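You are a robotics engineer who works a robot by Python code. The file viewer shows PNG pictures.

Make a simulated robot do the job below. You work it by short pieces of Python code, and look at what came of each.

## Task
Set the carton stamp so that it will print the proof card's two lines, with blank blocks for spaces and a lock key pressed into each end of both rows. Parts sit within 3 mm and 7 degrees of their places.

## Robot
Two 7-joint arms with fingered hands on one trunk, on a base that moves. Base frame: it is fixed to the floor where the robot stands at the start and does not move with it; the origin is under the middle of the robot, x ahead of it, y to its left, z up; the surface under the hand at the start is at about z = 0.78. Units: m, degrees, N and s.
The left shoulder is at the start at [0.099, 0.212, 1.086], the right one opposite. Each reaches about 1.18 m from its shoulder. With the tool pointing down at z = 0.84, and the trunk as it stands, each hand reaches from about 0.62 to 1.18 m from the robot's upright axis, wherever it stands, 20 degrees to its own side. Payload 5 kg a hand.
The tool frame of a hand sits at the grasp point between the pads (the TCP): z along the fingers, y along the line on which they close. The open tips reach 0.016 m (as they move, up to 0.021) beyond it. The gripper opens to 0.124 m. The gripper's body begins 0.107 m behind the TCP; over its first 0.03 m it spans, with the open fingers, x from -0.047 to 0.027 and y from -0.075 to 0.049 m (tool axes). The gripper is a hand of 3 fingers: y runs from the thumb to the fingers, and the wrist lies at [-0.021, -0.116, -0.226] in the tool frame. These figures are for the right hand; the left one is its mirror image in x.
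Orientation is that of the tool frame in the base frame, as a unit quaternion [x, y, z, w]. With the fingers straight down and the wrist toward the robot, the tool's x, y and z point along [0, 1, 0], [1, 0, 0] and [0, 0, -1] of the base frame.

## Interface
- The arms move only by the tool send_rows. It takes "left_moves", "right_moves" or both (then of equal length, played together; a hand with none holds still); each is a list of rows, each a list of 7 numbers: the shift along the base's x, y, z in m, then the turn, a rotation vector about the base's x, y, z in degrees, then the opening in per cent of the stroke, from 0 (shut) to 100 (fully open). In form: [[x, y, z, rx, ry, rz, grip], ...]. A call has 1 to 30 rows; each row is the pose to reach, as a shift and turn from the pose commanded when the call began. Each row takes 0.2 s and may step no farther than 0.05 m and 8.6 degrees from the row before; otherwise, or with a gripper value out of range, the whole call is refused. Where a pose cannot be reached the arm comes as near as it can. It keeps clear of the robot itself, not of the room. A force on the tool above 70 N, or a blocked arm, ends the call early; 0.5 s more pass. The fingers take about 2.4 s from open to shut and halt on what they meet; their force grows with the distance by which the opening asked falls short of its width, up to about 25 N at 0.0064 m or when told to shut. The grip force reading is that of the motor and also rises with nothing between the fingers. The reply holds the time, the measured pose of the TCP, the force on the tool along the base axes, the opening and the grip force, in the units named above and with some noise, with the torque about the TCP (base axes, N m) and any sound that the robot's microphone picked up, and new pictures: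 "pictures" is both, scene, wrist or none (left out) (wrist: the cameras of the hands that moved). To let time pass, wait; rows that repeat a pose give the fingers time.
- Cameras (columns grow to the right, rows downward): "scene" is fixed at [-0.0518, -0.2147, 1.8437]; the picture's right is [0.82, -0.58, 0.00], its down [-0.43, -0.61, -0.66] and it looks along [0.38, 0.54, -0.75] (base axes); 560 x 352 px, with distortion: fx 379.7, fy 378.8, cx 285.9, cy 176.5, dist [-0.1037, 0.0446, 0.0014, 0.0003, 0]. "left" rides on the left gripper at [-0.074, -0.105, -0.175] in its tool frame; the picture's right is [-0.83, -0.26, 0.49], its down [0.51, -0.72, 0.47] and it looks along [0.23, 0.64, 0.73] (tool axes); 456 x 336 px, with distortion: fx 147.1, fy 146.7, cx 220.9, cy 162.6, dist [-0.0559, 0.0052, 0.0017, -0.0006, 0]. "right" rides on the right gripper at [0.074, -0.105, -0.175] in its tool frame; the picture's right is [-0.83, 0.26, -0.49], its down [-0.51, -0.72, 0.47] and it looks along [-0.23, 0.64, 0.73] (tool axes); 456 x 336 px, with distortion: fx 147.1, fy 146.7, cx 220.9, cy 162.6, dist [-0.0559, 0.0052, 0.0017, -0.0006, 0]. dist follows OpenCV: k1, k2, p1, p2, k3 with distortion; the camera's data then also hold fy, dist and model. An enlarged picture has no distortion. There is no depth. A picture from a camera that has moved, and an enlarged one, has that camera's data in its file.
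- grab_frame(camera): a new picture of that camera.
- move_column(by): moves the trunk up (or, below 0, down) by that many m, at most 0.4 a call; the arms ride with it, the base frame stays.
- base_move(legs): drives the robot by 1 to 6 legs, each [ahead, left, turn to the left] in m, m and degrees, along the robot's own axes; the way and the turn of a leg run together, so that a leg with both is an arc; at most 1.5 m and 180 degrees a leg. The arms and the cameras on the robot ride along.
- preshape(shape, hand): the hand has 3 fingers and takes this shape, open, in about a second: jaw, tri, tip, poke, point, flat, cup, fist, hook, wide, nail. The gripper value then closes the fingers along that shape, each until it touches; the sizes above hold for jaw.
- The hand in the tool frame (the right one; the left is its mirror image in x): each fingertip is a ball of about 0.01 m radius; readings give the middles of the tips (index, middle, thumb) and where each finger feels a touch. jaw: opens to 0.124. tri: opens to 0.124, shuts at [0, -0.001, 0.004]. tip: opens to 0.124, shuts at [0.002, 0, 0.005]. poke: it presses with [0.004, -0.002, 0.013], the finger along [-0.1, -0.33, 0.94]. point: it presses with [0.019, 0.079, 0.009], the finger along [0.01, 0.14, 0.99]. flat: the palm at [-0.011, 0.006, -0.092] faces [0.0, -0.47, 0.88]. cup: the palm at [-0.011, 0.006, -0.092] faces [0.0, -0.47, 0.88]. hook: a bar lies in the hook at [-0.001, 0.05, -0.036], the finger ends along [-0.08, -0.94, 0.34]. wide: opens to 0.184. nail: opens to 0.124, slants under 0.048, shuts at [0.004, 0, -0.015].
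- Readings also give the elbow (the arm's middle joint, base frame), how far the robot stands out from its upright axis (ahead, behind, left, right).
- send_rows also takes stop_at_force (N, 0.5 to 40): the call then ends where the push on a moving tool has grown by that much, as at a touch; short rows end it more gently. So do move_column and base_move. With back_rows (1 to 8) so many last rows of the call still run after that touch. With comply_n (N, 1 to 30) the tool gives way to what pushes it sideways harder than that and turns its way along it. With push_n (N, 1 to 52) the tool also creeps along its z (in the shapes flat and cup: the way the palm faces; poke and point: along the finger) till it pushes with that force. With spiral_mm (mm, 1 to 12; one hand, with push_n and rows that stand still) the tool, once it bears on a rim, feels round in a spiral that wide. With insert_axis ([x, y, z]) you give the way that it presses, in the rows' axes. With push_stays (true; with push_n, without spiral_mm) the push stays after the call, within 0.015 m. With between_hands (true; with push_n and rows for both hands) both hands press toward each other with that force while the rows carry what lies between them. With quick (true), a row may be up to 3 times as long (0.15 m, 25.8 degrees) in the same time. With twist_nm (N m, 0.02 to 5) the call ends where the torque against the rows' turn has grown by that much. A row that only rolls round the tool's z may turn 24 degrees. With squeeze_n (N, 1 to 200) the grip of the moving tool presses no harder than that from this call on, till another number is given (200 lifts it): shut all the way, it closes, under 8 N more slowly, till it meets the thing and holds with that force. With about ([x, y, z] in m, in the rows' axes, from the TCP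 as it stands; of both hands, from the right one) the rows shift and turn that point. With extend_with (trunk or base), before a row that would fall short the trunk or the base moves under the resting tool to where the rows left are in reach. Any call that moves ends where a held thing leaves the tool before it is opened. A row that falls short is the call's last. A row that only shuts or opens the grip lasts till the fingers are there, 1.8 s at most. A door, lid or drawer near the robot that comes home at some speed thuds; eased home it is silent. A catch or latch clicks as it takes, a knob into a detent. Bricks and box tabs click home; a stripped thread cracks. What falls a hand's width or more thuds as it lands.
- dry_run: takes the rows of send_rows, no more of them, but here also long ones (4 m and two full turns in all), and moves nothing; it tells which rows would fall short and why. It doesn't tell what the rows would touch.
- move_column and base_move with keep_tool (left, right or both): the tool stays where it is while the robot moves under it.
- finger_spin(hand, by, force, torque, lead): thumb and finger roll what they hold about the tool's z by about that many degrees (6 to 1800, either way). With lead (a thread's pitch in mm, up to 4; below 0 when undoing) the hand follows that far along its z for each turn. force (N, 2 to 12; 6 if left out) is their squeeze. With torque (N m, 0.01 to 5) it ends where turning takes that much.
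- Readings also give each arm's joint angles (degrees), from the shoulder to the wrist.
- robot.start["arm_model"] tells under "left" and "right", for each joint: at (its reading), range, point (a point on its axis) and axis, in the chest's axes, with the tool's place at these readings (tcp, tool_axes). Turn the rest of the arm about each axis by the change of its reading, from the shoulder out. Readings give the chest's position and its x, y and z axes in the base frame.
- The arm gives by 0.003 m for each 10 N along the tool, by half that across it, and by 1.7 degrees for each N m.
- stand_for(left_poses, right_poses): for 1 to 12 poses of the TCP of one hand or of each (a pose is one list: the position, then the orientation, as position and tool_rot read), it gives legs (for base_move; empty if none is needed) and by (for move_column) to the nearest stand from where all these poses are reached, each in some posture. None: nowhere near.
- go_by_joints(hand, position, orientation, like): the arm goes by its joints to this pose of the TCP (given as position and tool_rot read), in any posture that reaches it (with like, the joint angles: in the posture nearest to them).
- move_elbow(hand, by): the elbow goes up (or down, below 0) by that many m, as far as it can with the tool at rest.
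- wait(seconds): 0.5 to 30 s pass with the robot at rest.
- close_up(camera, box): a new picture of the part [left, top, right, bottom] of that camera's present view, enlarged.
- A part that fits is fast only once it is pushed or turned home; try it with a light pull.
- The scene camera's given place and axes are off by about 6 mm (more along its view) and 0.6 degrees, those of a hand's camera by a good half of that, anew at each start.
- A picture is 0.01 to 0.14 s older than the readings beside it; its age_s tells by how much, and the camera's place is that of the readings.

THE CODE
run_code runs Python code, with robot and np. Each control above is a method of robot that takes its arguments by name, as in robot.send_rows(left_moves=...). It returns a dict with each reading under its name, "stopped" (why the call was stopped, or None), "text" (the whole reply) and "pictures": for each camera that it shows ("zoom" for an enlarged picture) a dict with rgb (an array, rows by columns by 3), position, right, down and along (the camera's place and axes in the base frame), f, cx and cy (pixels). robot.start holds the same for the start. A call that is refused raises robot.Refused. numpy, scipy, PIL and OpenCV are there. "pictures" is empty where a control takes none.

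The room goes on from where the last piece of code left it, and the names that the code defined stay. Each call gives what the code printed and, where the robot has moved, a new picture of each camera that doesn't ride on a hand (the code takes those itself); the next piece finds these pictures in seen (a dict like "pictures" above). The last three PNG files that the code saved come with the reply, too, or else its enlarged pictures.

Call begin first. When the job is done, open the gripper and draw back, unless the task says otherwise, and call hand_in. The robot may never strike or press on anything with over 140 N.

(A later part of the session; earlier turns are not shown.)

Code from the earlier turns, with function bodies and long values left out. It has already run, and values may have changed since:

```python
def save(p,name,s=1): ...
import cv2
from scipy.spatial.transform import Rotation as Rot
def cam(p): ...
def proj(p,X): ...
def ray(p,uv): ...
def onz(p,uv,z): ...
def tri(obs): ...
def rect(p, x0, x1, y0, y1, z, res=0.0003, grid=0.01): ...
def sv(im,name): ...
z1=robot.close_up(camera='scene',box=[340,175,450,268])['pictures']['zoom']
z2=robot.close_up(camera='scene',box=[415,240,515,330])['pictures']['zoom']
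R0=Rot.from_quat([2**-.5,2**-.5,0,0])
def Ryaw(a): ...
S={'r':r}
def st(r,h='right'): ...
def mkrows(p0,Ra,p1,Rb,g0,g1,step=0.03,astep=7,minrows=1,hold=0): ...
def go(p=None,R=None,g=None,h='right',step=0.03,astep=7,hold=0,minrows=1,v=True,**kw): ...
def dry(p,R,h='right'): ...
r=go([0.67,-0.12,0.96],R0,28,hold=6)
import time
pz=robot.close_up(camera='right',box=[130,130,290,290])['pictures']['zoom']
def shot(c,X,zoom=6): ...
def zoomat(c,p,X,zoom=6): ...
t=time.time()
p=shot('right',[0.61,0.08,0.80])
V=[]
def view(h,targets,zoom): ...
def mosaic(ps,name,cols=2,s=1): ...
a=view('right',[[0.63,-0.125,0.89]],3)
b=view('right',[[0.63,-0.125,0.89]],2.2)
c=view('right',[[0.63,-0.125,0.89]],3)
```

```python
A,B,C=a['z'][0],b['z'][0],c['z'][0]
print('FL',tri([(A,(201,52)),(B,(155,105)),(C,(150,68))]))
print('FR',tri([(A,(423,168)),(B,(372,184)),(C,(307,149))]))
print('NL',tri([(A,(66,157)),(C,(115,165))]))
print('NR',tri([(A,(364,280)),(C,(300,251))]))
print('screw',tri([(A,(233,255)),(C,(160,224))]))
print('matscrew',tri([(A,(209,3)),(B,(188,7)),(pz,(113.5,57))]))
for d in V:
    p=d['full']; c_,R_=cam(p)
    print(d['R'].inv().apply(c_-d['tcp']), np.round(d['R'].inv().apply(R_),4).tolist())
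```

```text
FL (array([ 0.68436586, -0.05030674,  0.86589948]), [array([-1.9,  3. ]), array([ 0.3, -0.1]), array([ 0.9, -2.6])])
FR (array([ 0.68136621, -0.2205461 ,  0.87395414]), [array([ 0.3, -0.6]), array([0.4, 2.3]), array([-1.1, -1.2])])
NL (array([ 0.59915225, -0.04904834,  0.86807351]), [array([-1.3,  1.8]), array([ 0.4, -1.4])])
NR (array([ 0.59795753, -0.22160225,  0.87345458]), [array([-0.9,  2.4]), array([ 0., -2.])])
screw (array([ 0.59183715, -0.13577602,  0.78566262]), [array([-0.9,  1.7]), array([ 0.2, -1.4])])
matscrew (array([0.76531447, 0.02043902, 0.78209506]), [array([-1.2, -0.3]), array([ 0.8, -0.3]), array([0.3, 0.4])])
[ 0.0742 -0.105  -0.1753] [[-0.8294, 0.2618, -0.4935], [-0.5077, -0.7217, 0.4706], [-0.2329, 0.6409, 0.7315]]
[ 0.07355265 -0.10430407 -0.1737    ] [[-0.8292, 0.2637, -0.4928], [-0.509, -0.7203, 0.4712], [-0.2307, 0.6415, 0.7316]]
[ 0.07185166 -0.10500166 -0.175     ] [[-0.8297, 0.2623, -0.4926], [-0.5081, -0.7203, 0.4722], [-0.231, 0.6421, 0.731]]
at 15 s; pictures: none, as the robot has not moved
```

```python
for i in range(4):
    r=robot.wait(seconds=0.5); g=robot.grab_frame(camera='right'); p=g['pictures']['right']
    print(r['right_position'],r['right_tool_rot'],p['position'],p['along'],p['age_s'],list(g.keys()))
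print(c['tcp'],c['full']['position'],c['z'][0]['position'])
print(b['tcp'],b['full']['position'],b['z'][0]['position'])
r=robot.send_rows(right_moves=[[0,0,0,0,0,0,28]]*2,pictures='wrist'); print(r['text'], r['pictures']['right']['position'])
```

```text
[0.6207, -0.0205, 1.0004] [0.708, 0.707, 0.0, 0.0] [0.5158 0.0516 1.1754] [ 0.6418 -0.2319 -0.731 ] 0.052 ['stopped', 'text', 'taken', 'pictures']
[0.6207, -0.0205, 1.0005] [0.708, 0.707, 0.0, 0.0] [0.5158 0.0516 1.1754] [ 0.6419 -0.2319 -0.731 ] 0.027 ['stopped', 'text', 'taken', 'pictures']
[0.6207, -0.0205, 1.0005] [0.708, 0.707, 0.0, 0.0] [0.5158 0.0516 1.1755] [ 0.6419 -0.2319 -0.7309] 0.036 ['stopped', 'text', 'taken', 'pictures']
[0.6207, -0.0205, 1.0005] [0.708, 0.707, 0.0, 0.0] [0.5158 0.0516 1.1755] [ 0.6419 -0.2319 -0.7309] 0.045 ['stopped', 'text', 'taken', 'pictures']
[ 0.6207 -0.0205  1.0005] [0.5158 0.0515 1.1755] [0.5158 0.0515 1.1755]
[ 0.7985 -0.2193  0.9996] [ 0.6943 -0.1456  1.1733] [ 0.6943 -0.1456  1.1733]
time_s: 17.8
left_position: [0.7321, 0.3779, 1.1663]
left_tool_rot: [0.707, 0.707, 0.0, 0.0]
left_force: [0.6, -0.3, -0.6]
left_mean force: [-0.55, 0.16, -0.16]
left_ft_torque: [0.0, -0.02, 0.02]
left_width: 0.1237
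left_grasp_force: 0.1
left_shape: jaw
left_fingertips: [[-0.0093, 0.0706, 0.0047], [0.0158, 0.0711, 0.0046], [0.0, -0.0716, 0.0021]]
left_joint angles: [110.8, 49.0, -23.6, 103.0, 61.2, -115.3, 28.1]
left_elbow: [0.4237, 0.5628, 1.0309]
right_position: [0.6207, -0.0205, 1.0005]
right_tool_rot: [0.708, 0.707, 0.0, 0.0]
right_force: [1.3, -0.6, 0.4]
right_mean force: [0.0, 0.23, 0.1]
right_ft_torque: [-0.01, -0.01, 0.02]
right_width: 0.034
right_grasp_force: 0.1
right_shape: tip
right_fingertips: [[0.0006, 0.0268, 0.0046], [-0.0134, -0.0039, -0.0567], [-0.0004, -0.0273, 0.0039]]
right_joint angles: [130.3, 37.1, -73.6, 129.0, -113.4, 102.2, -94.5]
right_elbow: [0.5011, -0.4719, 1.1231]
right joints allow a turn about the tool's z of: [290.0, -60.0]
trunk travel left (down, up): [-0.275, 0.288]
robot x, y, heading: [0.0032, -0.0007, 0.0]
stands out: [0.827, 0.297, 0.659, 0.558]
chest position: [0.083, -0.0003, 1.0978]
chest axes: [[0.8064, 0.0, -0.5914], [0.0, 1.0, 0.0], [0.5914, 0.0, 0.8064]] [0.5158 0.0516 1.1755]
at 18 s; pictures: scene
```

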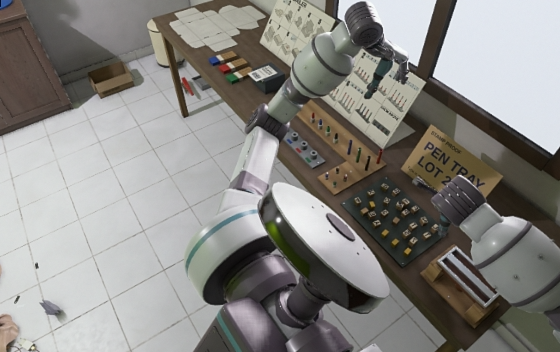

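```python
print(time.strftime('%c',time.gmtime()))
print(dry([0.68,0.58,1.17],R0,'left'))
go([0.68,0.58,1.17],h='left')
mt=[[0.72,0.26,0.80],[0.72,0.165,0.80],[0.72,0.07,0.80],[0.62,0.26,0.80],[0.62,0.165,0.80],[0.62,0.07,0.80]]
V=[]
go([0.64,0.08,0.95]); view('right',mt,4.5)
go([0.64,0.05,0.89]); view('right',mt,4)
mosaic(V[-1]['z'],'a.png'); save(V[-1]['full'],'b.png',2)
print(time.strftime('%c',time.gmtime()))
```

```text
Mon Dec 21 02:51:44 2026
every row is in reach
left fingertips at the last pose, as now bent (base frame): [[0.751, 0.572, 1.166], [0.751, 0.597, 1.165], [0.608, 0.58, 1.168]]
t=19.8 pos=[0.68, 0.5776, 1.1704] yaw/tilt=[0. 0. 0.] F=[0.9, -0.8, -0.3] w=0.1237 gf=0.0 stop=None
t=21.2 pos=[0.6414, 0.0786, 0.9494] yaw/tilt=[ 0.   0.  -0.1] F=[-0.4, -0.5, 0.3] w=0.0340 gf=0.2 stop=None
t=22.7 pos=[0.6409, 0.0472, 0.8913] yaw/tilt=[ 0.1 -0.1 -0.1] F=[-0.3, -0.7, 0.1] w=0.0340 gf=0.1 stop=None
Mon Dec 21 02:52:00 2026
at 23 s; pictures: scene, a.png, b.png
```

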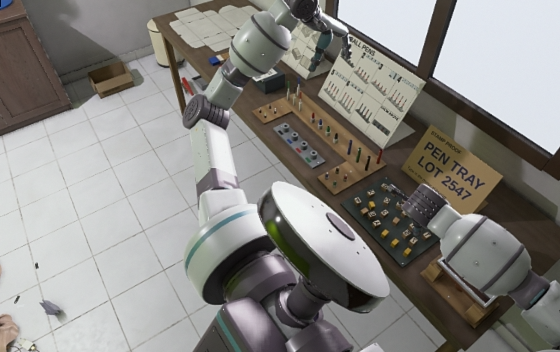

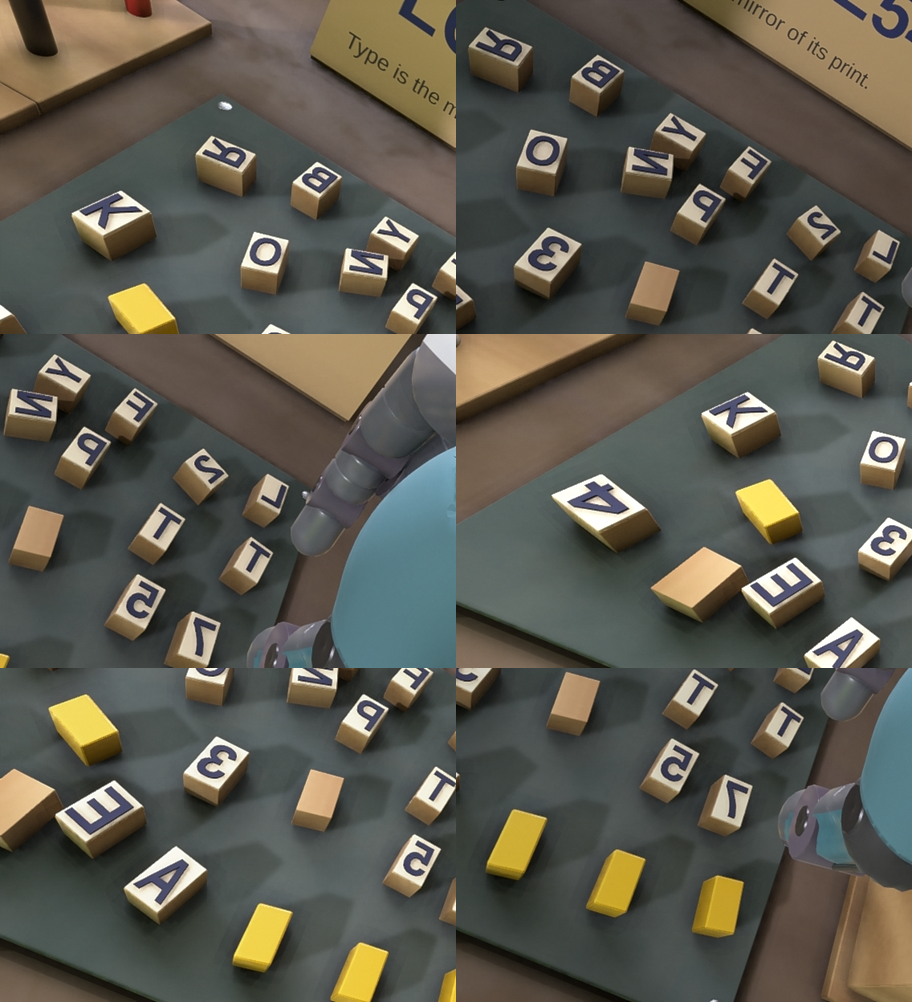

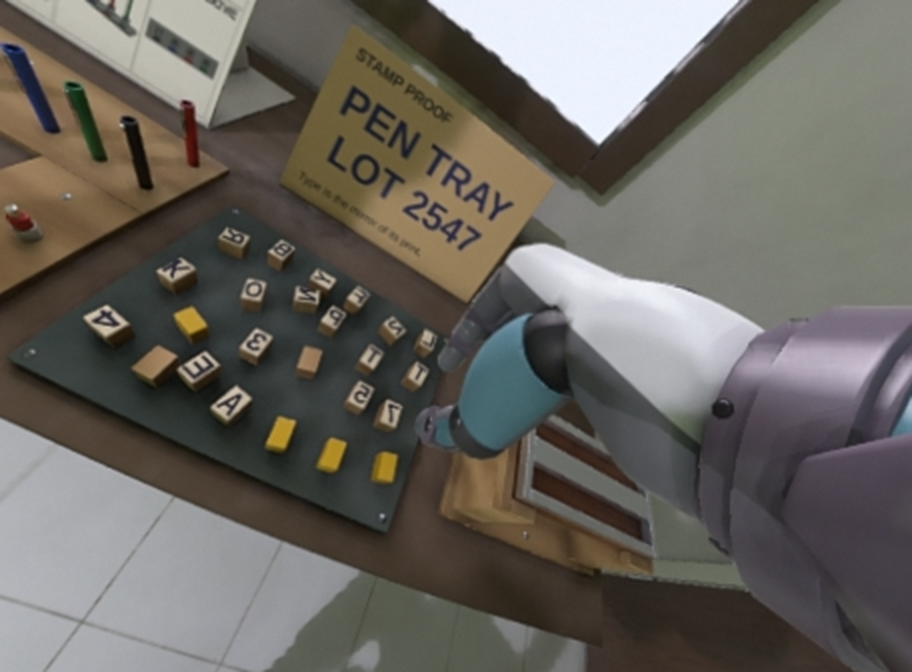

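```python
def info(): r=S['r']; print('   j',r['right_joint angles'],'elbow',r['right_elbow'])
go([0.66,0.16,0.88]); info(); view('right',mt,4)
go([0.72,0.10,0.90]); info(); view('right',mt,3.5)
go([0.70,0.14,0.90],Ryaw(45)); info(); view('right',mt,4)
go([0.68,0.20,0.90],Ryaw(90)); info(); view('right',mt,4)
mosaic([d['full'] for d in V[-4:]],'a.png')
```

```text
t=24.6 pos=[0.6586, 0.1579, 0.8788] yaw/tilt=[-0.1  0.1 -0.1] F=[0.7, -0.3, -0.7] w=0.0340 gf=0.1 stop=None
   j [125.6, 15.5, -87.5, 113.5, -126.3, 96.8, -85.1] elbow [0.5693, -0.3048, 1.0852]
t=26.1 pos=[0.7193, 0.0977, 0.9001] yaw/tilt=[0.2 0.2 0. ] F=[0.0, -0.1, -0.6] w=0.0340 gf=0.1 stop=None
   j [126.9, 22.5, -86.1, 110.5, -124.7, 91.8, -93.8] elbow [0.5559, -0.3624, 1.0966]
t=28.5 pos=[0.7005, 0.1392, 0.8998] yaw/tilt=[-0.3  0.  45.2] F=[-0.6, 0.3, 0.6] w=0.0340 gf=0.1 stop=None
   j [125.0, 25.9, -83.9, 109.0, -113.0, 67.0, -138.4] elbow [0.5424, -0.3888, 1.0817]
!!  None err 0.0262
t=30.6 pos=[0.6879, 0.175, 0.9001] yaw/tilt=[-0.2  0.2 72.5] F=[0.8, 0.7, 1.0] w=0.0340 gf=0.2 stop=None
   j [131.4, 23.1, -91.6, 101.8, -89.8, 52.9, -172.3] elbow [0.5506, -0.3637, 1.1289]
at 31 s; pictures: scene, a.png
```

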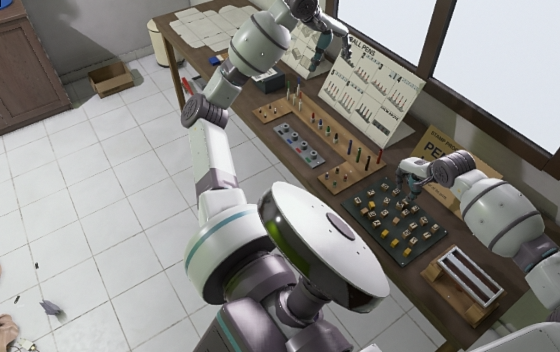

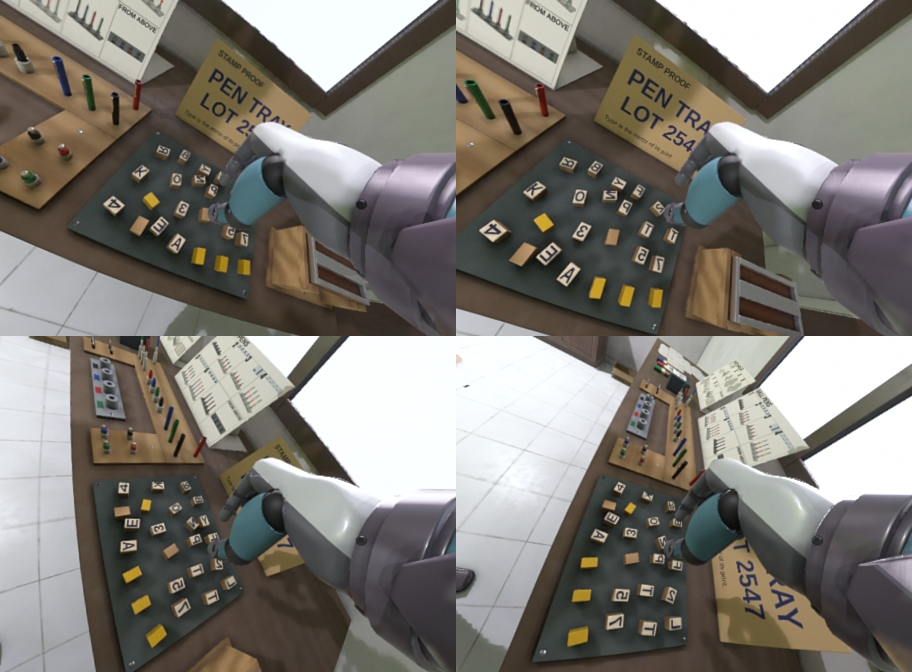

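```python
go([0.68,0.14,0.92],Ryaw(0)); info()
print(dry([0.68,0.14,0.90],Ryaw(-45)))
go([0.68,0.14,0.90],Ryaw(-45)); info(); view('right',mt,4)
print(dry([0.66,0.14,0.90],Ryaw(-90)))
go([0.66,0.14,0.90],Ryaw(-90)); info(); view('right',mt,4)
mosaic([d['full'] for d in V[-2:]],'a.png')
```

```text
t=33.6 pos=[0.6791, 0.1419, 0.9195] yaw/tilt=[ 0.2 -0.6 -0.1] F=[0.2, 0.1, 0.2] w=0.0340 gf=0.0 stop=None
   j [140.2, 17.4, -96.5, 112.3, -116.0, 86.3, -82.7] elbow [0.5542, -0.3219, 1.1922]
every row is in reach
right fingertips at the last pose, as now bent (base frame): [[0.7, 0.123, 0.895], [0.667, 0.135, 0.956], [0.66, 0.161, 0.895]]
t=35.5 pos=[0.6799, 0.1411, 0.8983] yaw/tilt=[ -0.2  -0.4 -44.8] F=[-1.1, 0.6, 0.5] w=0.0340 gf=0.1 stop=None
   j [143.3, 5.5, -103.1, 101.0, -100.3, 103.6, -43.5] elbow [0.5581, -0.2259, 1.2211]
every row is in reach
right fingertips at the last pose, as now bent (base frame): [[0.661, 0.114, 0.895], [0.647, 0.146, 0.956], [0.66, 0.169, 0.895]]
t=37.8 pos=[0.6604, 0.1413, 0.8993] yaw/tilt=[ -0.1  -0.4 -89.8] F=[-0.2, 0.0, -0.9] w=0.0340 gf=0.1 stop=None
   j [145.6, -1.7, -107.2, 87.3, -73.8, 111.2, -7.3] elbow [0.5539, -0.1606, 1.2331]
at 38 s; pictures: scene, a.png
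```

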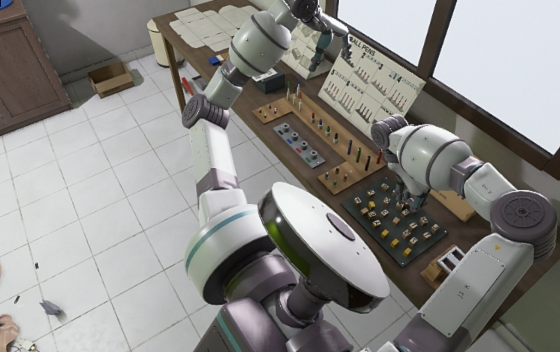

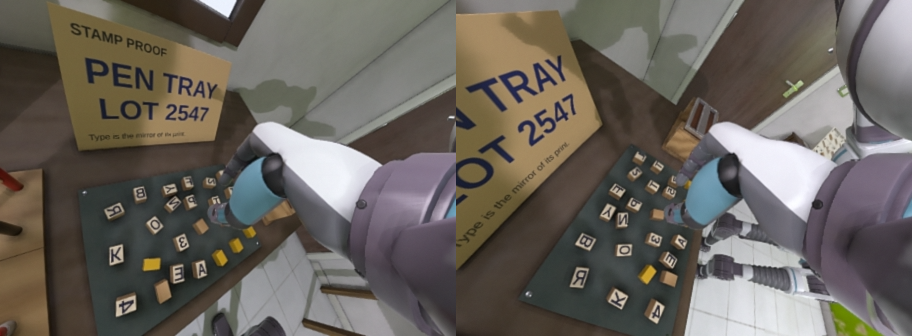

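```python
def rectv(d,x0,x1,y0,y1,z,res=0.0003,grid=0.02,fix=None):
    xs=np.arange(x1,x0,-res); ys=np.arange(y1,y0,-res); Y,X=np.meshgrid(ys,xs); P=np.stack([X,Y,np.full_like(X,z)],-1)
    out=np.zeros(X.shape+(3,),np.uint8); best=np.full(X.shape,-1e9)
    for p in [d['full']]+d['z']:
        if fix: p=fix(p)
        uv=proj(p,P).astype(np.float32); H,W=p['rgb'].shape[:2]
        m=np.minimum(np.minimum(uv[...,0],W-1-uv[...,0]),np.minimum(uv[...,1],H-1-uv[...,1]))
        sc=np.where(m>1,m+(0 if p.get('dist') is not None else 1000),-1e9)
        im=cv2.remap(np.asarray(p['rgb']).astype(np.uint8),uv[...,0],uv[...,1],cv2.INTER_CUBIC)
        k=sc>best; out[k]=im[k]; best[k]=sc[k]
    if grid:
        for x in np.arange(np.ceil(x0/grid)*grid,x1,grid):
            r=int(round((x1-x)/res)); cv2.line(out,(0,r),(8,r),(255,255,0),1); cv2.putText(out,'%d'%round(x*1000),(10,r+4),0,0.35,(255,255,0),1)
        for y in np.arange(np.ceil(y0/grid)*grid,y1,grid):
            c=int(round((y1-y)/res)); cv2.line(out,(c,0),(c,8),(255,255,0),1); cv2.putText(out,'%d'%round(y*1000),(c-12,20),0,0.35,(255,255,0),1)
    return out
sv(rectv(V[3],0.55,0.80,0.0,0.33,0.80),'a.png')
sv(rectv(V[5],0.55,0.80,0.0,0.33,0.80),'b.png')
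sv(rectv(V[7],0.55,0.80,0.0,0.33,0.80),'c.png')
```

```text
at 38 s; pictures: a.png, b.png, c.png
```

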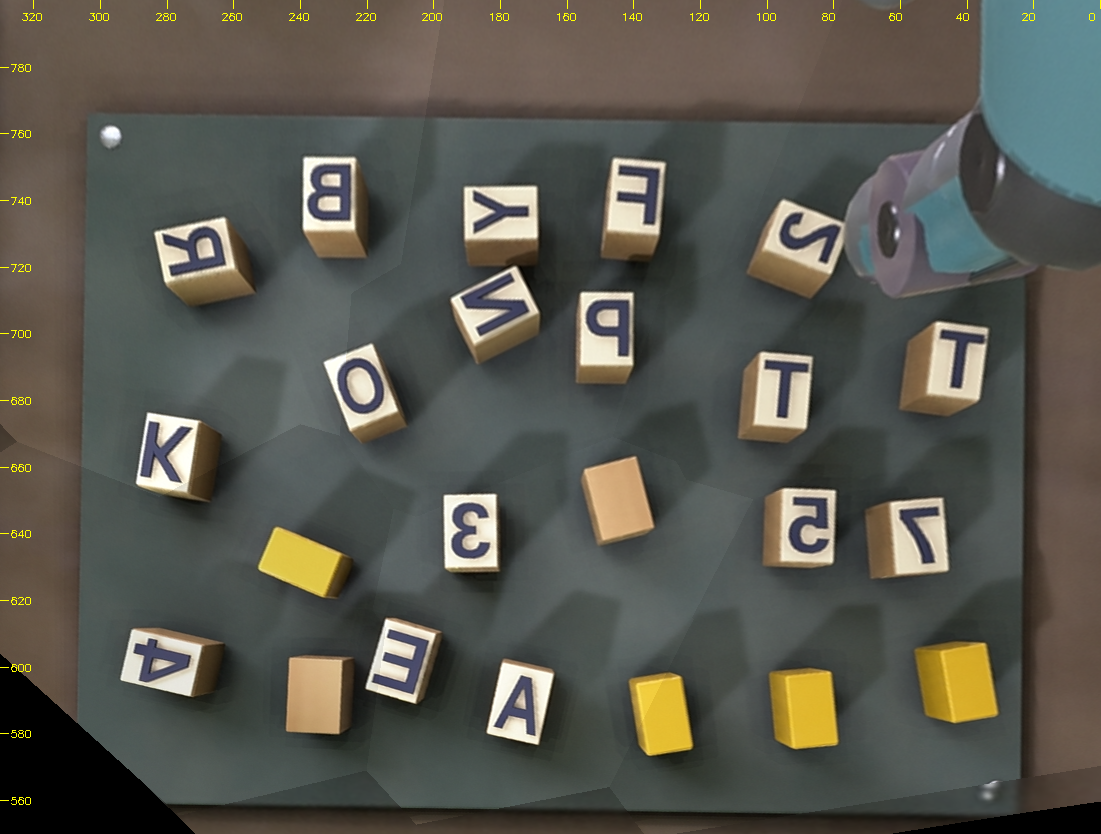

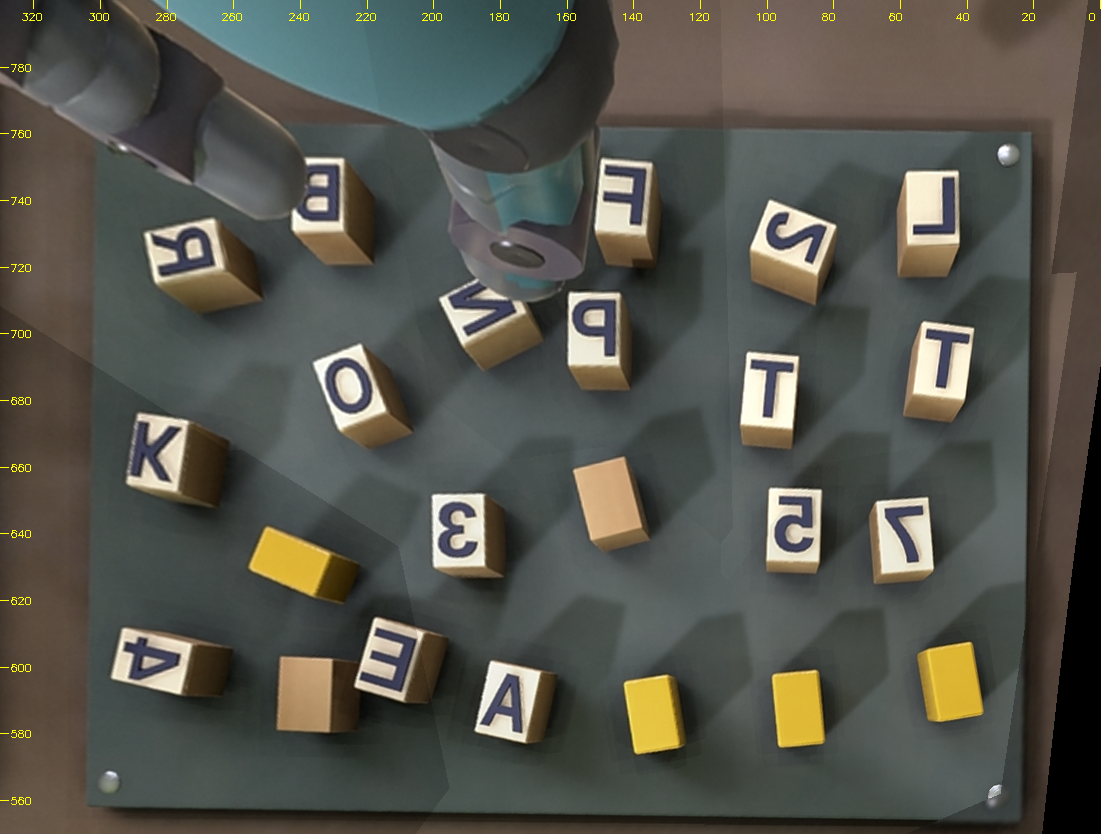

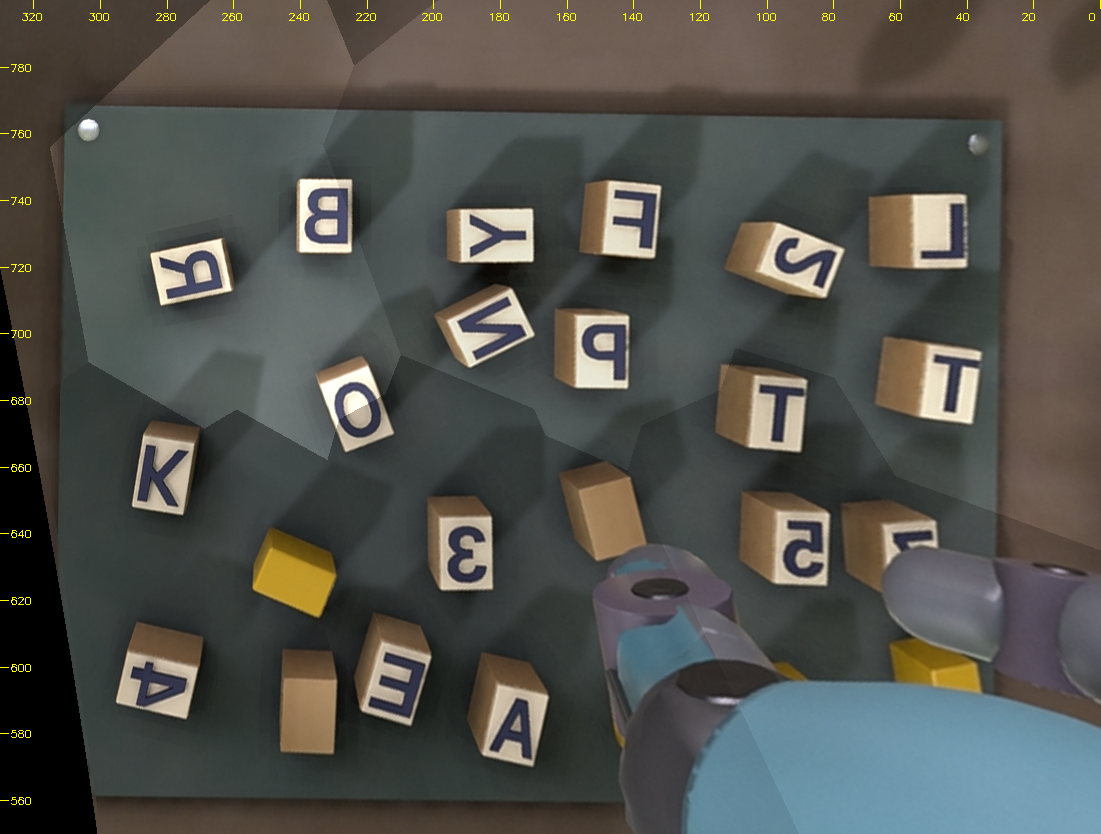

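```python
from scipy.optimize import least_squares
from scipy import ndimage as ndi
px={'R':(193,250),'B':(330,193),'Y':(500,211),'F':(638,195),'2':(808,238),'L':(935,205),'N':(495,303),'P':(606,328),'T1':(785,388),'T2':(961,358),'O':(360,384),'K':(165,451),'3':(470,531),'5':(811,525),'7':(922,535),'4':(160,663),'E':(397,661),'A':(517,704)}
G={k:np.array([0.80-v[1]*0.0003,0.33-v[0]*0.0003,0.80]) for k,v in px.items()}
def patch(p,X,half=0.016,res=0.0002):
    n=int(round(half/res)); xs=X[0]-np.arange(-n,n+1)*res; ys=X[1]-np.arange(-n,n+1)*res
    Y,XX=np.meshgrid(ys,xs); P=np.stack([XX,Y,np.full_like(XX,X[2])],-1)
    uv=proj(p,P).astype(np.float32); H,W=p['rgb'].shape[:2]
    m=min(uv[...,0].min(),W-1-uv[...,0].max(),uv[...,1].min(),H-1-uv[...,1].max())
    return cv2.remap(np.asarray(p['rgb']).astype(np.uint8),uv[...,0],uv[...,1],cv2.INTER_CUBIC),P,m
def glyph(p,X):
    im,P,m=patch(p,X,0.018); f=im.astype(float)
    blue=(f[...,2]>f[...,1]*1.12+2)&(f[...,2]>f[...,0]*1.08)&(f.sum(-1)<400)
    lab,n=ndi.label(blue)
    if n==0: return None
    best=None
    for i in range(1,n+1):
        k=lab==i; A_=k.sum()*0.04
        if A_<35 or A_>150: continue
        c_=P[k].mean(0); dd=np.linalg.norm(c_-X)
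        if dd<0.009 and (best is None or dd<best[0]): best=(dd,c_,A_,k)
    if best is None: return None
    uv=proj(p,P[best[3]]); H,W=p['rgb'].shape[:2]
    mm=min(uv[:,0].min(),W-1-uv[:,0].max(),uv[:,1].min(),H-1-uv[:,1].max())
    if mm<3: return None
    return best[1],best[2],mm
obs=[]
for vi,d in enumerate(V):
    for k,X in G.items():
        c_=[(g,p) for p in d['z'] for g in [glyph(p,X+[0,0,0.002])] if g is not None]
        if c_:
            g,p=max(c_,key=lambda t:t[0][2]); obs.append((vi,k,p,proj(p,g[0]),g[1]))
med={k:np.median([o[4] for o in obs if o[1]==k]) for k in G}
obs=[o for o in obs if abs(o[4]/med[o[1]]-1)<0.2]
print(len(obs),[sum(o[0]==i for o in obs) for i in range(len(V))],{k:round(v) for k,v in med.items()})
CN=np.array([0.074,-0.105,-0.175])
def fixp(p,th,dv=np.zeros(3)):
    c_,R_=cam(p); R2=Rot.from_rotvec(th[:3]).as_matrix()@R_
    q=dict(p); q['position']=c_+th[3:6]@R_+dv; q['right'],q['down'],q['along']=R2; return q
keys=list(G)
def solve(mode,sig):
    def res(x):
        th=x[:6]; z=x[6]; XY=x[7:7+2*len(keys)].reshape(-1,2); dv=x[7+2*len(keys):].reshape(-1,3); out=[]
        for vi,k,p,uv,_ in obs:
            d0=np.zeros(3) if mode=='cam' else V[vi]['tcp']+V[vi]['R'].apply(CN)-p['position']
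            X=np.r_[XY[keys.index(k)],z]; q=fixp(p,th,d0+dv[vi]*sig)
            out+=list((proj(q,X)-uv)/p['f']*np.linalg.norm(X-q['position'])/0.0002)
        return np.r_[out,dv.ravel(),th[:3]/0.007,th[3:]/0.004]
    x0=np.r_[np.zeros(6),0.802,np.array([G[k][:2] for k in keys]).ravel(),np.zeros(3*len(V))]
    s=least_squares(res,x0,loss='soft_l1',x_scale=np.r_[np.ones(7+2*len(keys))*0.001,np.ones(3*len(V))])
    x=s.x; print(mode,sig,'rms mm',np.sqrt(np.mean(s.fun[:2*len(obs)]**2))*0.2,'rot deg',np.degrees(x[:3]).round(2),'t mm',(x[3:6]*1000).round(2),'z',x[6])
    if sig>1e-5: print((x[7+2*len(keys):].reshape(-1,3)*sig*1000).round(2))
    return x
xa=solve('cam',1e-6); xb=solve('tcp',1e-6); xc=solve('cam',0.0007)
print(np.array([(d['tcp']+d['R'].apply(CN)-d['full']['position'])*1000 for d in V]).round(2))
```

```text
129 [18, 18, 13, 17, 18, 16, 13, 16] {'R': 96, 'B': 113, 'Y': 52, 'F': 73, '2': 70, 'L': 61, 'N': 105, 'P': 90, 'T1': 54, 'T2': 55, 'O': 81, 'K': 89, '3': 78, '5': 82, '7': 60, '4': 91, 'E': 106, 'A': 78}
cam 1e-06 rms mm 0.8372017164972656 rot deg [-0.61  0.03  0.73] t mm [-5.58  3.45  3.28] z 0.8027532473274681
tcp 1e-06 rms mm 0.9136232633178532 rot deg [-0.69  0.37  0.51] t mm [ 2.1  -0.61 -5.62] z 0.8114779972031326
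cam 0.0007 rms mm 0.19017911181722943 rot deg [-0.41  0.07  0.19] t mm [-1.72  0.11 -1.03] z 0.8090684617882716
[[ 0.27  0.07 -1.08]
 [-0.41 -0.32 -0.8 ]
 [ 0.38  0.52 -0.38]
 [-1.13  0.54 -0.17]
 [-0.37 -0.03  2.14]
 [ 1.53 -0.13  1.  ]
 [ 0.16 -0.22 -0.03]
 [-0.1  -0.28  0.48]]
[[ 0.3  -0.55 -0.4 ]
 [-0.1  -1.25 -0.3 ]
 [ 0.3   1.65 -1.  ]
 [-1.9  -0.35  0.2 ]
 [-0.8  -0.01  2.56]
 [-0.73 -0.61  1.87]
 [ 1.18 -0.53 -0.16]
 [ 1.38  0.04 -0.43]]
at 38 s; pictures: none, as the robot has not moved
```

```python
RCN=np.array([[-0.8294,0.2627,-0.4932],[-0.5084,-0.7208,0.4711],[-0.2317,0.6415,0.7314]])
u_,_,vt_=np.linalg.svd(RCN); RCN=u_@vt_
print(np.array([np.degrees(Rot.from_matrix((RCN@d['R'].as_matrix().T).T@cam(d['full'])[1]).as_rotvec()) for d in V]).round(2))
def solve2(al,sig,sigr,verbose=False):
    nv=len(V)
    def res(x):
        th=x[:6]; z=x[6]; XY=x[7:7+2*len(keys)].reshape(-1,2); dv=x[7+2*len(keys):].reshape(-1,6); out=[]
        for vi in range(nv):
            oo=[o for o in obs if o[0]==vi]; p=oo[0][2]
            d0=al*(V[vi]['tcp']+V[vi]['R'].apply(CN)-p['position'])
            q=fixp(p,th,d0+dv[vi,:3]*sig); c_,R_=cam(q); R_=R_@Rot.from_rotvec(dv[vi,3:]*sigr).as_matrix().T
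            X=np.array([np.r_[XY[keys.index(o[1])],z] for o in oo]); Q=(X-c_)@R_.T
            D=np.array([[(o[3][0]-o[2]['cx'])/o[2]['f'],(o[3][1]-o[2]['cy'])/o[2]['f'],1] for o in oo]); D/=np.linalg.norm(D,axis=1)[:,None]
            e=np.cross(D,Q); out.append(e.ravel()/0.00012)
        return np.r_[np.concatenate(out),dv.ravel(),th[:3]/0.005,th[3:]/0.003]
    x0=np.r_[np.zeros(6),0.806,np.array([G[k][:2] for k in keys]).ravel(),np.zeros(6*nv)]
    s=least_squares(res,x0,loss='soft_l1',x_scale=np.r_[np.ones(7+2*len(keys))*0.001,np.ones(6*nv)])
    x=s.x; print(al,sig,sigr,'cost',round(s.cost,1),'rms mm',round(np.sqrt(np.mean(s.fun[:3*len(obs)]**2)*1.5)*0.12,3),'rot deg',np.degrees(x[:3]).round(2),'t mm',(x[3:6]*1000).round(2),'z',round(x[6],4))
    dv=x[7+2*len(keys):].reshape(-1,6)
    if verbose: print(np.c_[dv[:,:3]*sig*1000,np.degrees(dv[:,3:]*sigr)].round(2))
    return x
for al in [-1,0,0.5,1]: solve2(al,0.0007,0.001,al in(0,1))
```

```text
[[-0.11  0.05 -0.  ]
 [-0.1   0.01 -0.05]
 [-0.03  0.09  0.01]
 [-0.06 -0.11 -0.06]
 [-0.02  0.08  0.11]
 [-0.08 -0.08  0.02]
 [-0.03  0.    0.02]
 [-0.1   0.11  0.14]]
-1 0.0007 0.001 cost 81.3 rms mm 0.151 rot deg [-0.38 -0.01  0.11] t mm [-1.67 -0.69 -0.48] z 0.8129
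0 0.0007 0.001 cost 67.5 rms mm 0.153 rot deg [-0.39  0.01  0.14] t mm [-1.83  0.1  -1.09] z 0.8093
[[ 0.27  0.15 -1.13  0.    0.01  0.01]
 [-0.46 -0.16 -0.73  0.    0.01 -0.02]
 [ 0.52  0.45 -0.37 -0.    0.02  0.04]
 [-1.12  0.35 -0.13  0.04  0.01 -0.02]
 [-0.46 -0.12  2.11  0.02 -0.01 -0.01]
 [ 1.34 -0.1   0.97 -0.   -0.03 -0.01]
 [ 0.19 -0.29 -0.05 -0.01 -0.01 -0.03]
 [-0.11 -0.2   0.46 -0.02  0.02  0.09]]
0.5 0.0007 0.001 cost 63.8 rms mm 0.153 rot deg [-0.39  0.    0.13] t mm [-1.7   0.43 -1.32] z 0.8081
1 0.0007 0.001 cost 66.3 rms mm 0.154 rot deg [-0.37 -0.01  0.11] t mm [-1.43  0.69 -1.4 ] z 0.8076
[[-0.31  0.44 -0.14  0.01  0.02  0.01]
 [-0.71  0.55 -0.31  0.01  0.01 -0.02]
 [ 0.08 -0.71  0.58 -0.03  0.01  0.03]
 [ 0.91  0.56 -0.17  0.04 -0.02 -0.02]
 [-0.28 -0.39 -0.22  0.01 -0.   -0.01]
 [ 1.23 -0.08 -0.65 -0.01 -0.02 -0.01]
 [-0.04  0.24  0.27  0.   -0.   -0.03]
 [-0.16 -0.91  1.05 -0.03  0.02  0.1 ]]
at 38 s; pictures: none, as the robot has not moved
```

```python
x=solve2(0.5,0.0007,0.001,True)
TH=x[:6].copy(); ZG=x[6]; GX={k:x[7+2*i:9+2*i] for i,k in enumerate(keys)}; DV=x[7+2*len(keys):].reshape(-1,6)
def mkfix(d,dv=np.zeros(6)):
    d0=0.5*(d['tcp']+d['R'].apply(CN)-d['full']['position'])
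    def f(p):
        q=fixp(p,TH,d0+dv[:3]*0.0007); c_,R_=cam(q); R_=R_@Rot.from_rotvec(dv[3:]*0.001).as_matrix().T
        q['right'],q['down'],q['along']=R_; return q
    return f
MV=V; MF=[mkfix(d,DV[i]) for i,d in enumerate(V)]
def medrect(x0,x1,y0,y1,z,res,Vs=None,Fs=None,grid=0.02):
    Vs=Vs or MV; Fs=Fs or MF
    return np.median([rectv(d,x0,x1,y0,y1,z,res,grid,f) for d,f in zip(Vs,Fs)],axis=0).astype(np.uint8)
sv(medrect(0.56,0.77,0.02,0.31,ZG-0.0015,0.00025),'a.png')
ims=[medrect(0.57,0.66,0.06,0.16,z,0.00025) for z in [0.806,0.804,0.802,0.800,0.798,0.796]]
mosaic(ims,'b.png',3)
```

```text
0.5 0.0007 0.001 cost 63.8 rms mm 0.153 rot deg [-0.39  0.    0.13] t mm [-1.7   0.43 -1.32] z 0.8081
[[-0.04  0.26 -0.65  0.    0.01  0.01]
 [-0.61  0.13 -0.6   0.01  0.01 -0.02]
 [ 0.28 -0.08  0.01 -0.02  0.02  0.04]
 [-0.04  0.45 -0.23  0.04 -0.   -0.02]
 [-0.35 -0.25  0.85  0.02 -0.01 -0.01]
 [ 1.32 -0.06  0.08 -0.   -0.02 -0.01]
 [ 0.09  0.02  0.04  0.   -0.01 -0.03]
 [-0.12 -0.49  0.68 -0.03  0.02  0.09]]
at 38 s; pictures: a.png, b.png
```

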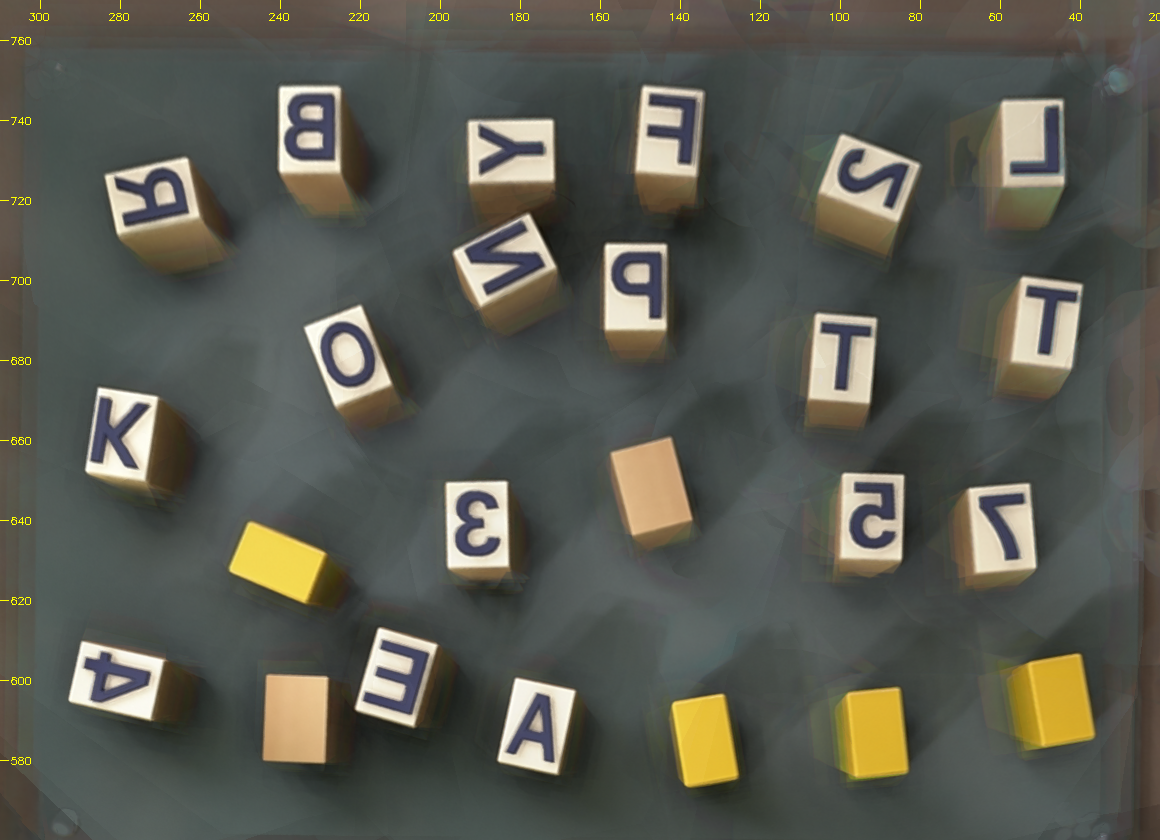

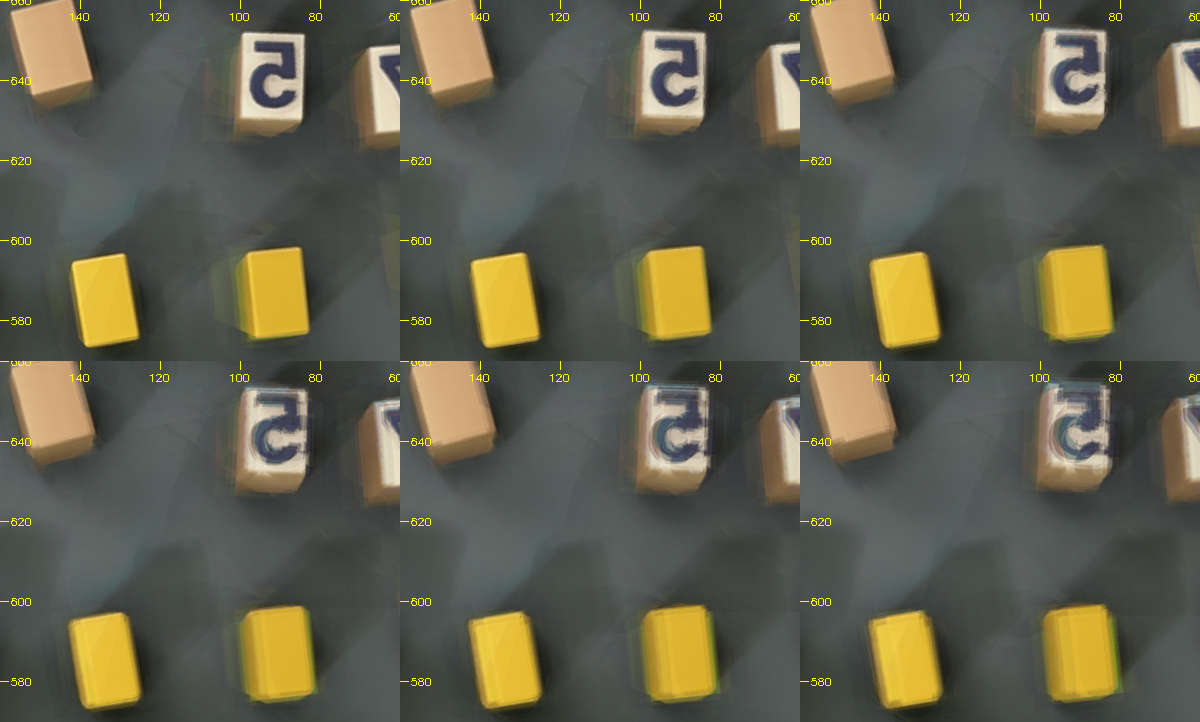

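```python
ZT=ZG-0.0015
MED=medrect(0.56,0.77,0.02,0.31,ZT,0.00025,grid=0)
init={'R':(153,197,-79),'B':(310,129,0),'Y':(511,150,90),'F':(670,132,-4),'2':(867,177,69),'L':(1032,142,1),'N':(505,261,-61),'P':(636,286,0),'T1':(843,358,-4),'T2':(1048,323,-7),'O':(346,354,18),'K':(122,434,-8),'3':(477,524,0),'5':(873,517,-2),'7':(1002,529,4),'4':(118,681,-103),'E':(397,677,-15),'A':(537,726,-12),
'b1':(652,489,14),'b2':(296,719,-1),'k1':(278,562,68),'k2':(705,740,9),'k3':(877,733,5),'k4':(1061,699,9)}
def rectpts(c,th,l,w,off=0,n=12):
    t=np.linspace(-0.4,0.4,n); a=np.radians(th); ex=np.array([np.cos(a),np.sin(a)]); ey=np.array([-np.sin(a),np.cos(a)])
    P=[np.outer(t*w,ey)+s*(l/2+off)*ex for s in(1,-1)]+[np.outer(t*l,ex)+s*(w/2+off)*ey for s in(1,-1)]
    return np.concatenate(P)+c
from scipy.optimize import minimize
gm=ndi.gaussian_filter(MED.astype(float)[...,:2].mean(-1),1.0)
def samp(P): return ndi.map_coordinates(gm,[(0.77-P[:,0])/0.00025,(0.31-P[:,1])/0.00025],order=1)
BL={}; ov=MED.copy()
for k,(u,v,th) in init.items():
    c0=np.array([0.77-v*0.00025,0.31-u*0.00025]); w0=0.0133 if k[0]=='k' else 0.0156
    f=lambda q:-(samp(rectpts(c0+q[:2]*0.001,th+q[2],0.0216+q[3]*.001,w0+q[4]*.001,-0.0003))-samp(rectpts(c0+q[:2]*0.001,th+q[2],0.0216+q[3]*.001,w0+q[4]*.001,0.0003))).mean()
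    q=minimize(f,np.zeros(5),method='Nelder-Mead',options={'initial_simplex':np.r_[np.zeros((1,5)),np.diag([.3,.3,1,.3,.3])]}).x
    BL[k]=[c0+q[:2]*0.001,th+q[2]]; print(k,(BL[k][0]*1000).round(1),round(BL[k][1],1),round(21.6+q[3],2),round(w0*1000+q[4],2))
    for P in rectpts(BL[k][0],BL[k][1],0.0216+q[3]*.001,w0+q[4]*.001): cv2.circle(ov,(int(round((0.31-P[1])/0.00025)),int(round((0.77-P[0])/0.00025))),1,(255,0,0),-1)
sv(ov,'a.png')
mosaic([medrect(0.715,0.785,0.25,0.33,z,0.00025) for z in [0.790,0.788,0.786,0.784,0.782,0.780]],'b.png',3)
```

```text
R [721. 272.] -77.8 21.22 15.55
B [737.7 232.7] -0.0 21.75 15.43
Y [732.3 182.3] 91.0 21.35 15.42
F [737.3 142.7] -4.6 21.54 15.65
2 [725.6  92.7] 69.2 21.33 15.67
L [734.3  51.8] 1.1 21.56 15.59
N [705.2 184. ] -63.0 21.44 15.55
P [698.4 151.1] -0.1 21.63 15.63
T1 [680.5  99.4] -4.8 21.48 15.49
T2 [689.4  48.4] -7.3 21.46 15.44
O [681.1 223.1] 21.2 21.42 15.41
K [661.5 279.8] -8.6 21.5 15.31
3 [639.  190.8] 1.2 21.41 15.38
5 [641.   92.1] -1.6 21.36 15.48
7 [638.   59.5] 4.6 21.38 15.42
4 [600.  281.1] -102.8 21.11 15.56
E [600.8 211.1] -16.0 21.58 15.48
A [588.6 176. ] -12.2 21.53 15.49
b1 [648.5 147.2] 14.8 21.49 15.64
b2 [590.4 236.2] -2.3 21.64 15.54
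k1 [629.6 240.8] 67.4 21.01 13.81
k2 [584.9 133.9] 9.4 21.8 13.59
k3 [586.8  90.7] 5.8 21.86 13.58
k4 [595.   44.8] 9.9 21.78 13.6
at 38 s; pictures: a.png, b.png
```

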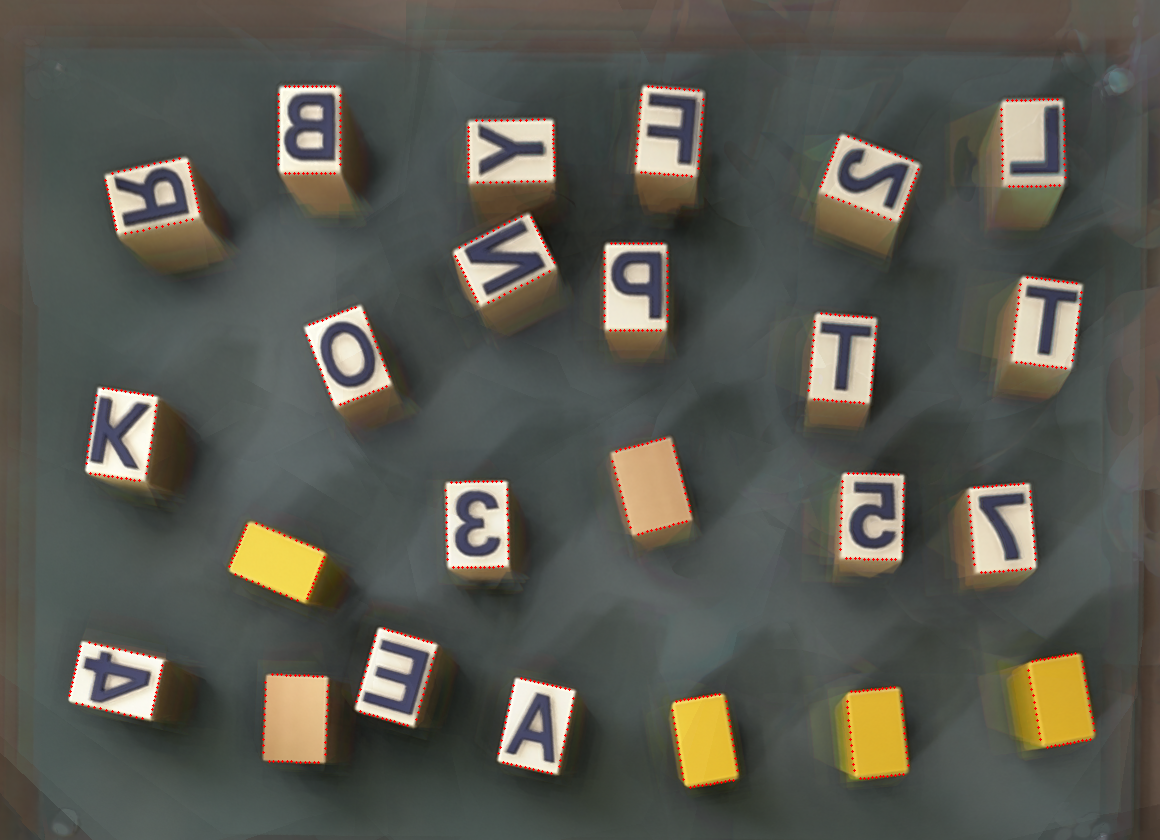

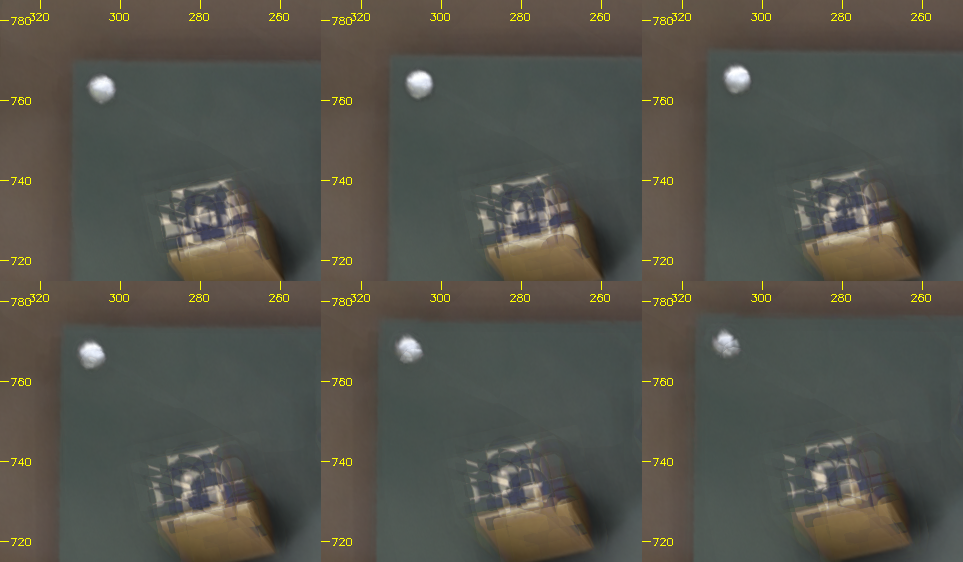

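```python
V=[]
stt=[[0.64,-0.075,0.87],[0.64,-0.135,0.87],[0.64,-0.195,0.87]]
go([0.66,0.10,0.97],Ryaw(-45)); info()
go([0.66,-0.24,0.96],Ryaw(0)); info(); view('right',stt,5)
go([0.72,-0.20,0.94],Ryaw(0)); info(); view('right',stt,4)
go([0.62,-0.25,0.94],Ryaw(0)); info(); view('right',stt,5)
go([0.73,-0.14,0.95],Ryaw(45)); info(); view('right',stt,5)
go([0.58,-0.20,0.95],Ryaw(-35)); info(); view('right',stt,5)
mosaic([d['full'] for d in V],'a.png')
mosaic(sum([d['z'] for d in V[:3]],[]),'b.png',3)
```

```text
t=40.1 pos=[0.6605, 0.099, 0.9692] yaw/tilt=[ -0.2  -0.6 -44.7] F=[0.3, -0.3, 0.0] w=0.0340 gf=0.1 stop=None
   j [153.7, 9.9, -104.8, 106.4, -92.0, 101.2, -44.7] elbow [0.5269, -0.2582, 1.2989]
t=42.9 pos=[0.6598, -0.2389, 0.9589] yaw/tilt=[ 0.2 -0.5  0.2] F=[0.3, -0.4, -0.8] w=0.0340 gf=0.1 stop=None
   j [151.5, 66.4, -104.0, 129.8, -110.5, 73.9, -113.2] elbow [0.3062, -0.6399, 1.1679]
t=44.5 pos=[0.7202, -0.1996, 0.9377] yaw/tilt=[ 0.  -0.2  0.2] F=[0.7, 0.5, 0.7] w=0.0340 gf=0.1 stop=None
   j [147.1, 57.6, -103.8, 121.9, -113.1, 71.8, -110.9] elbow [0.3719, -0.5998, 1.1755]
t=46.4 pos=[0.6201, -0.2468, 0.9395] yaw/tilt=[ 0.2 -0.5  0.2] F=[-0.4, 0.3, -0.8] w=0.0340 gf=0.1 stop=None
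   j [151.2, 70.6, -104.7, 135.7, -112.5, 74.8, -111.3] elbow [0.2761, -0.651, 1.1547]
t=48.8 pos=[0.7291, -0.1375, 0.9497] yaw/tilt=[ 0.2 -0.2 45.3] F=[0.1, 0.2, -0.2] w=0.0340 gf=0.0 stop=None
   j [145.7, 55.2, -101.6, 112.7, -86.5, 53.2, -166.3] elbow [0.3871, -0.5879, 1.168]
t=52.1 pos=[0.5797, -0.1991, 0.9496] yaw/tilt=[  0.1  -0.7 -35.2] F=[0.6, -1.6, 0.5] w=0.0340 gf=0.1 stop=None
   j [151.8, 54.8, -101.8, 139.6, -107.4, 102.1, -64.4] elbow [0.3797, -0.5818, 1.1997]
at 53 s; pictures: scene, a.png, b.png
```

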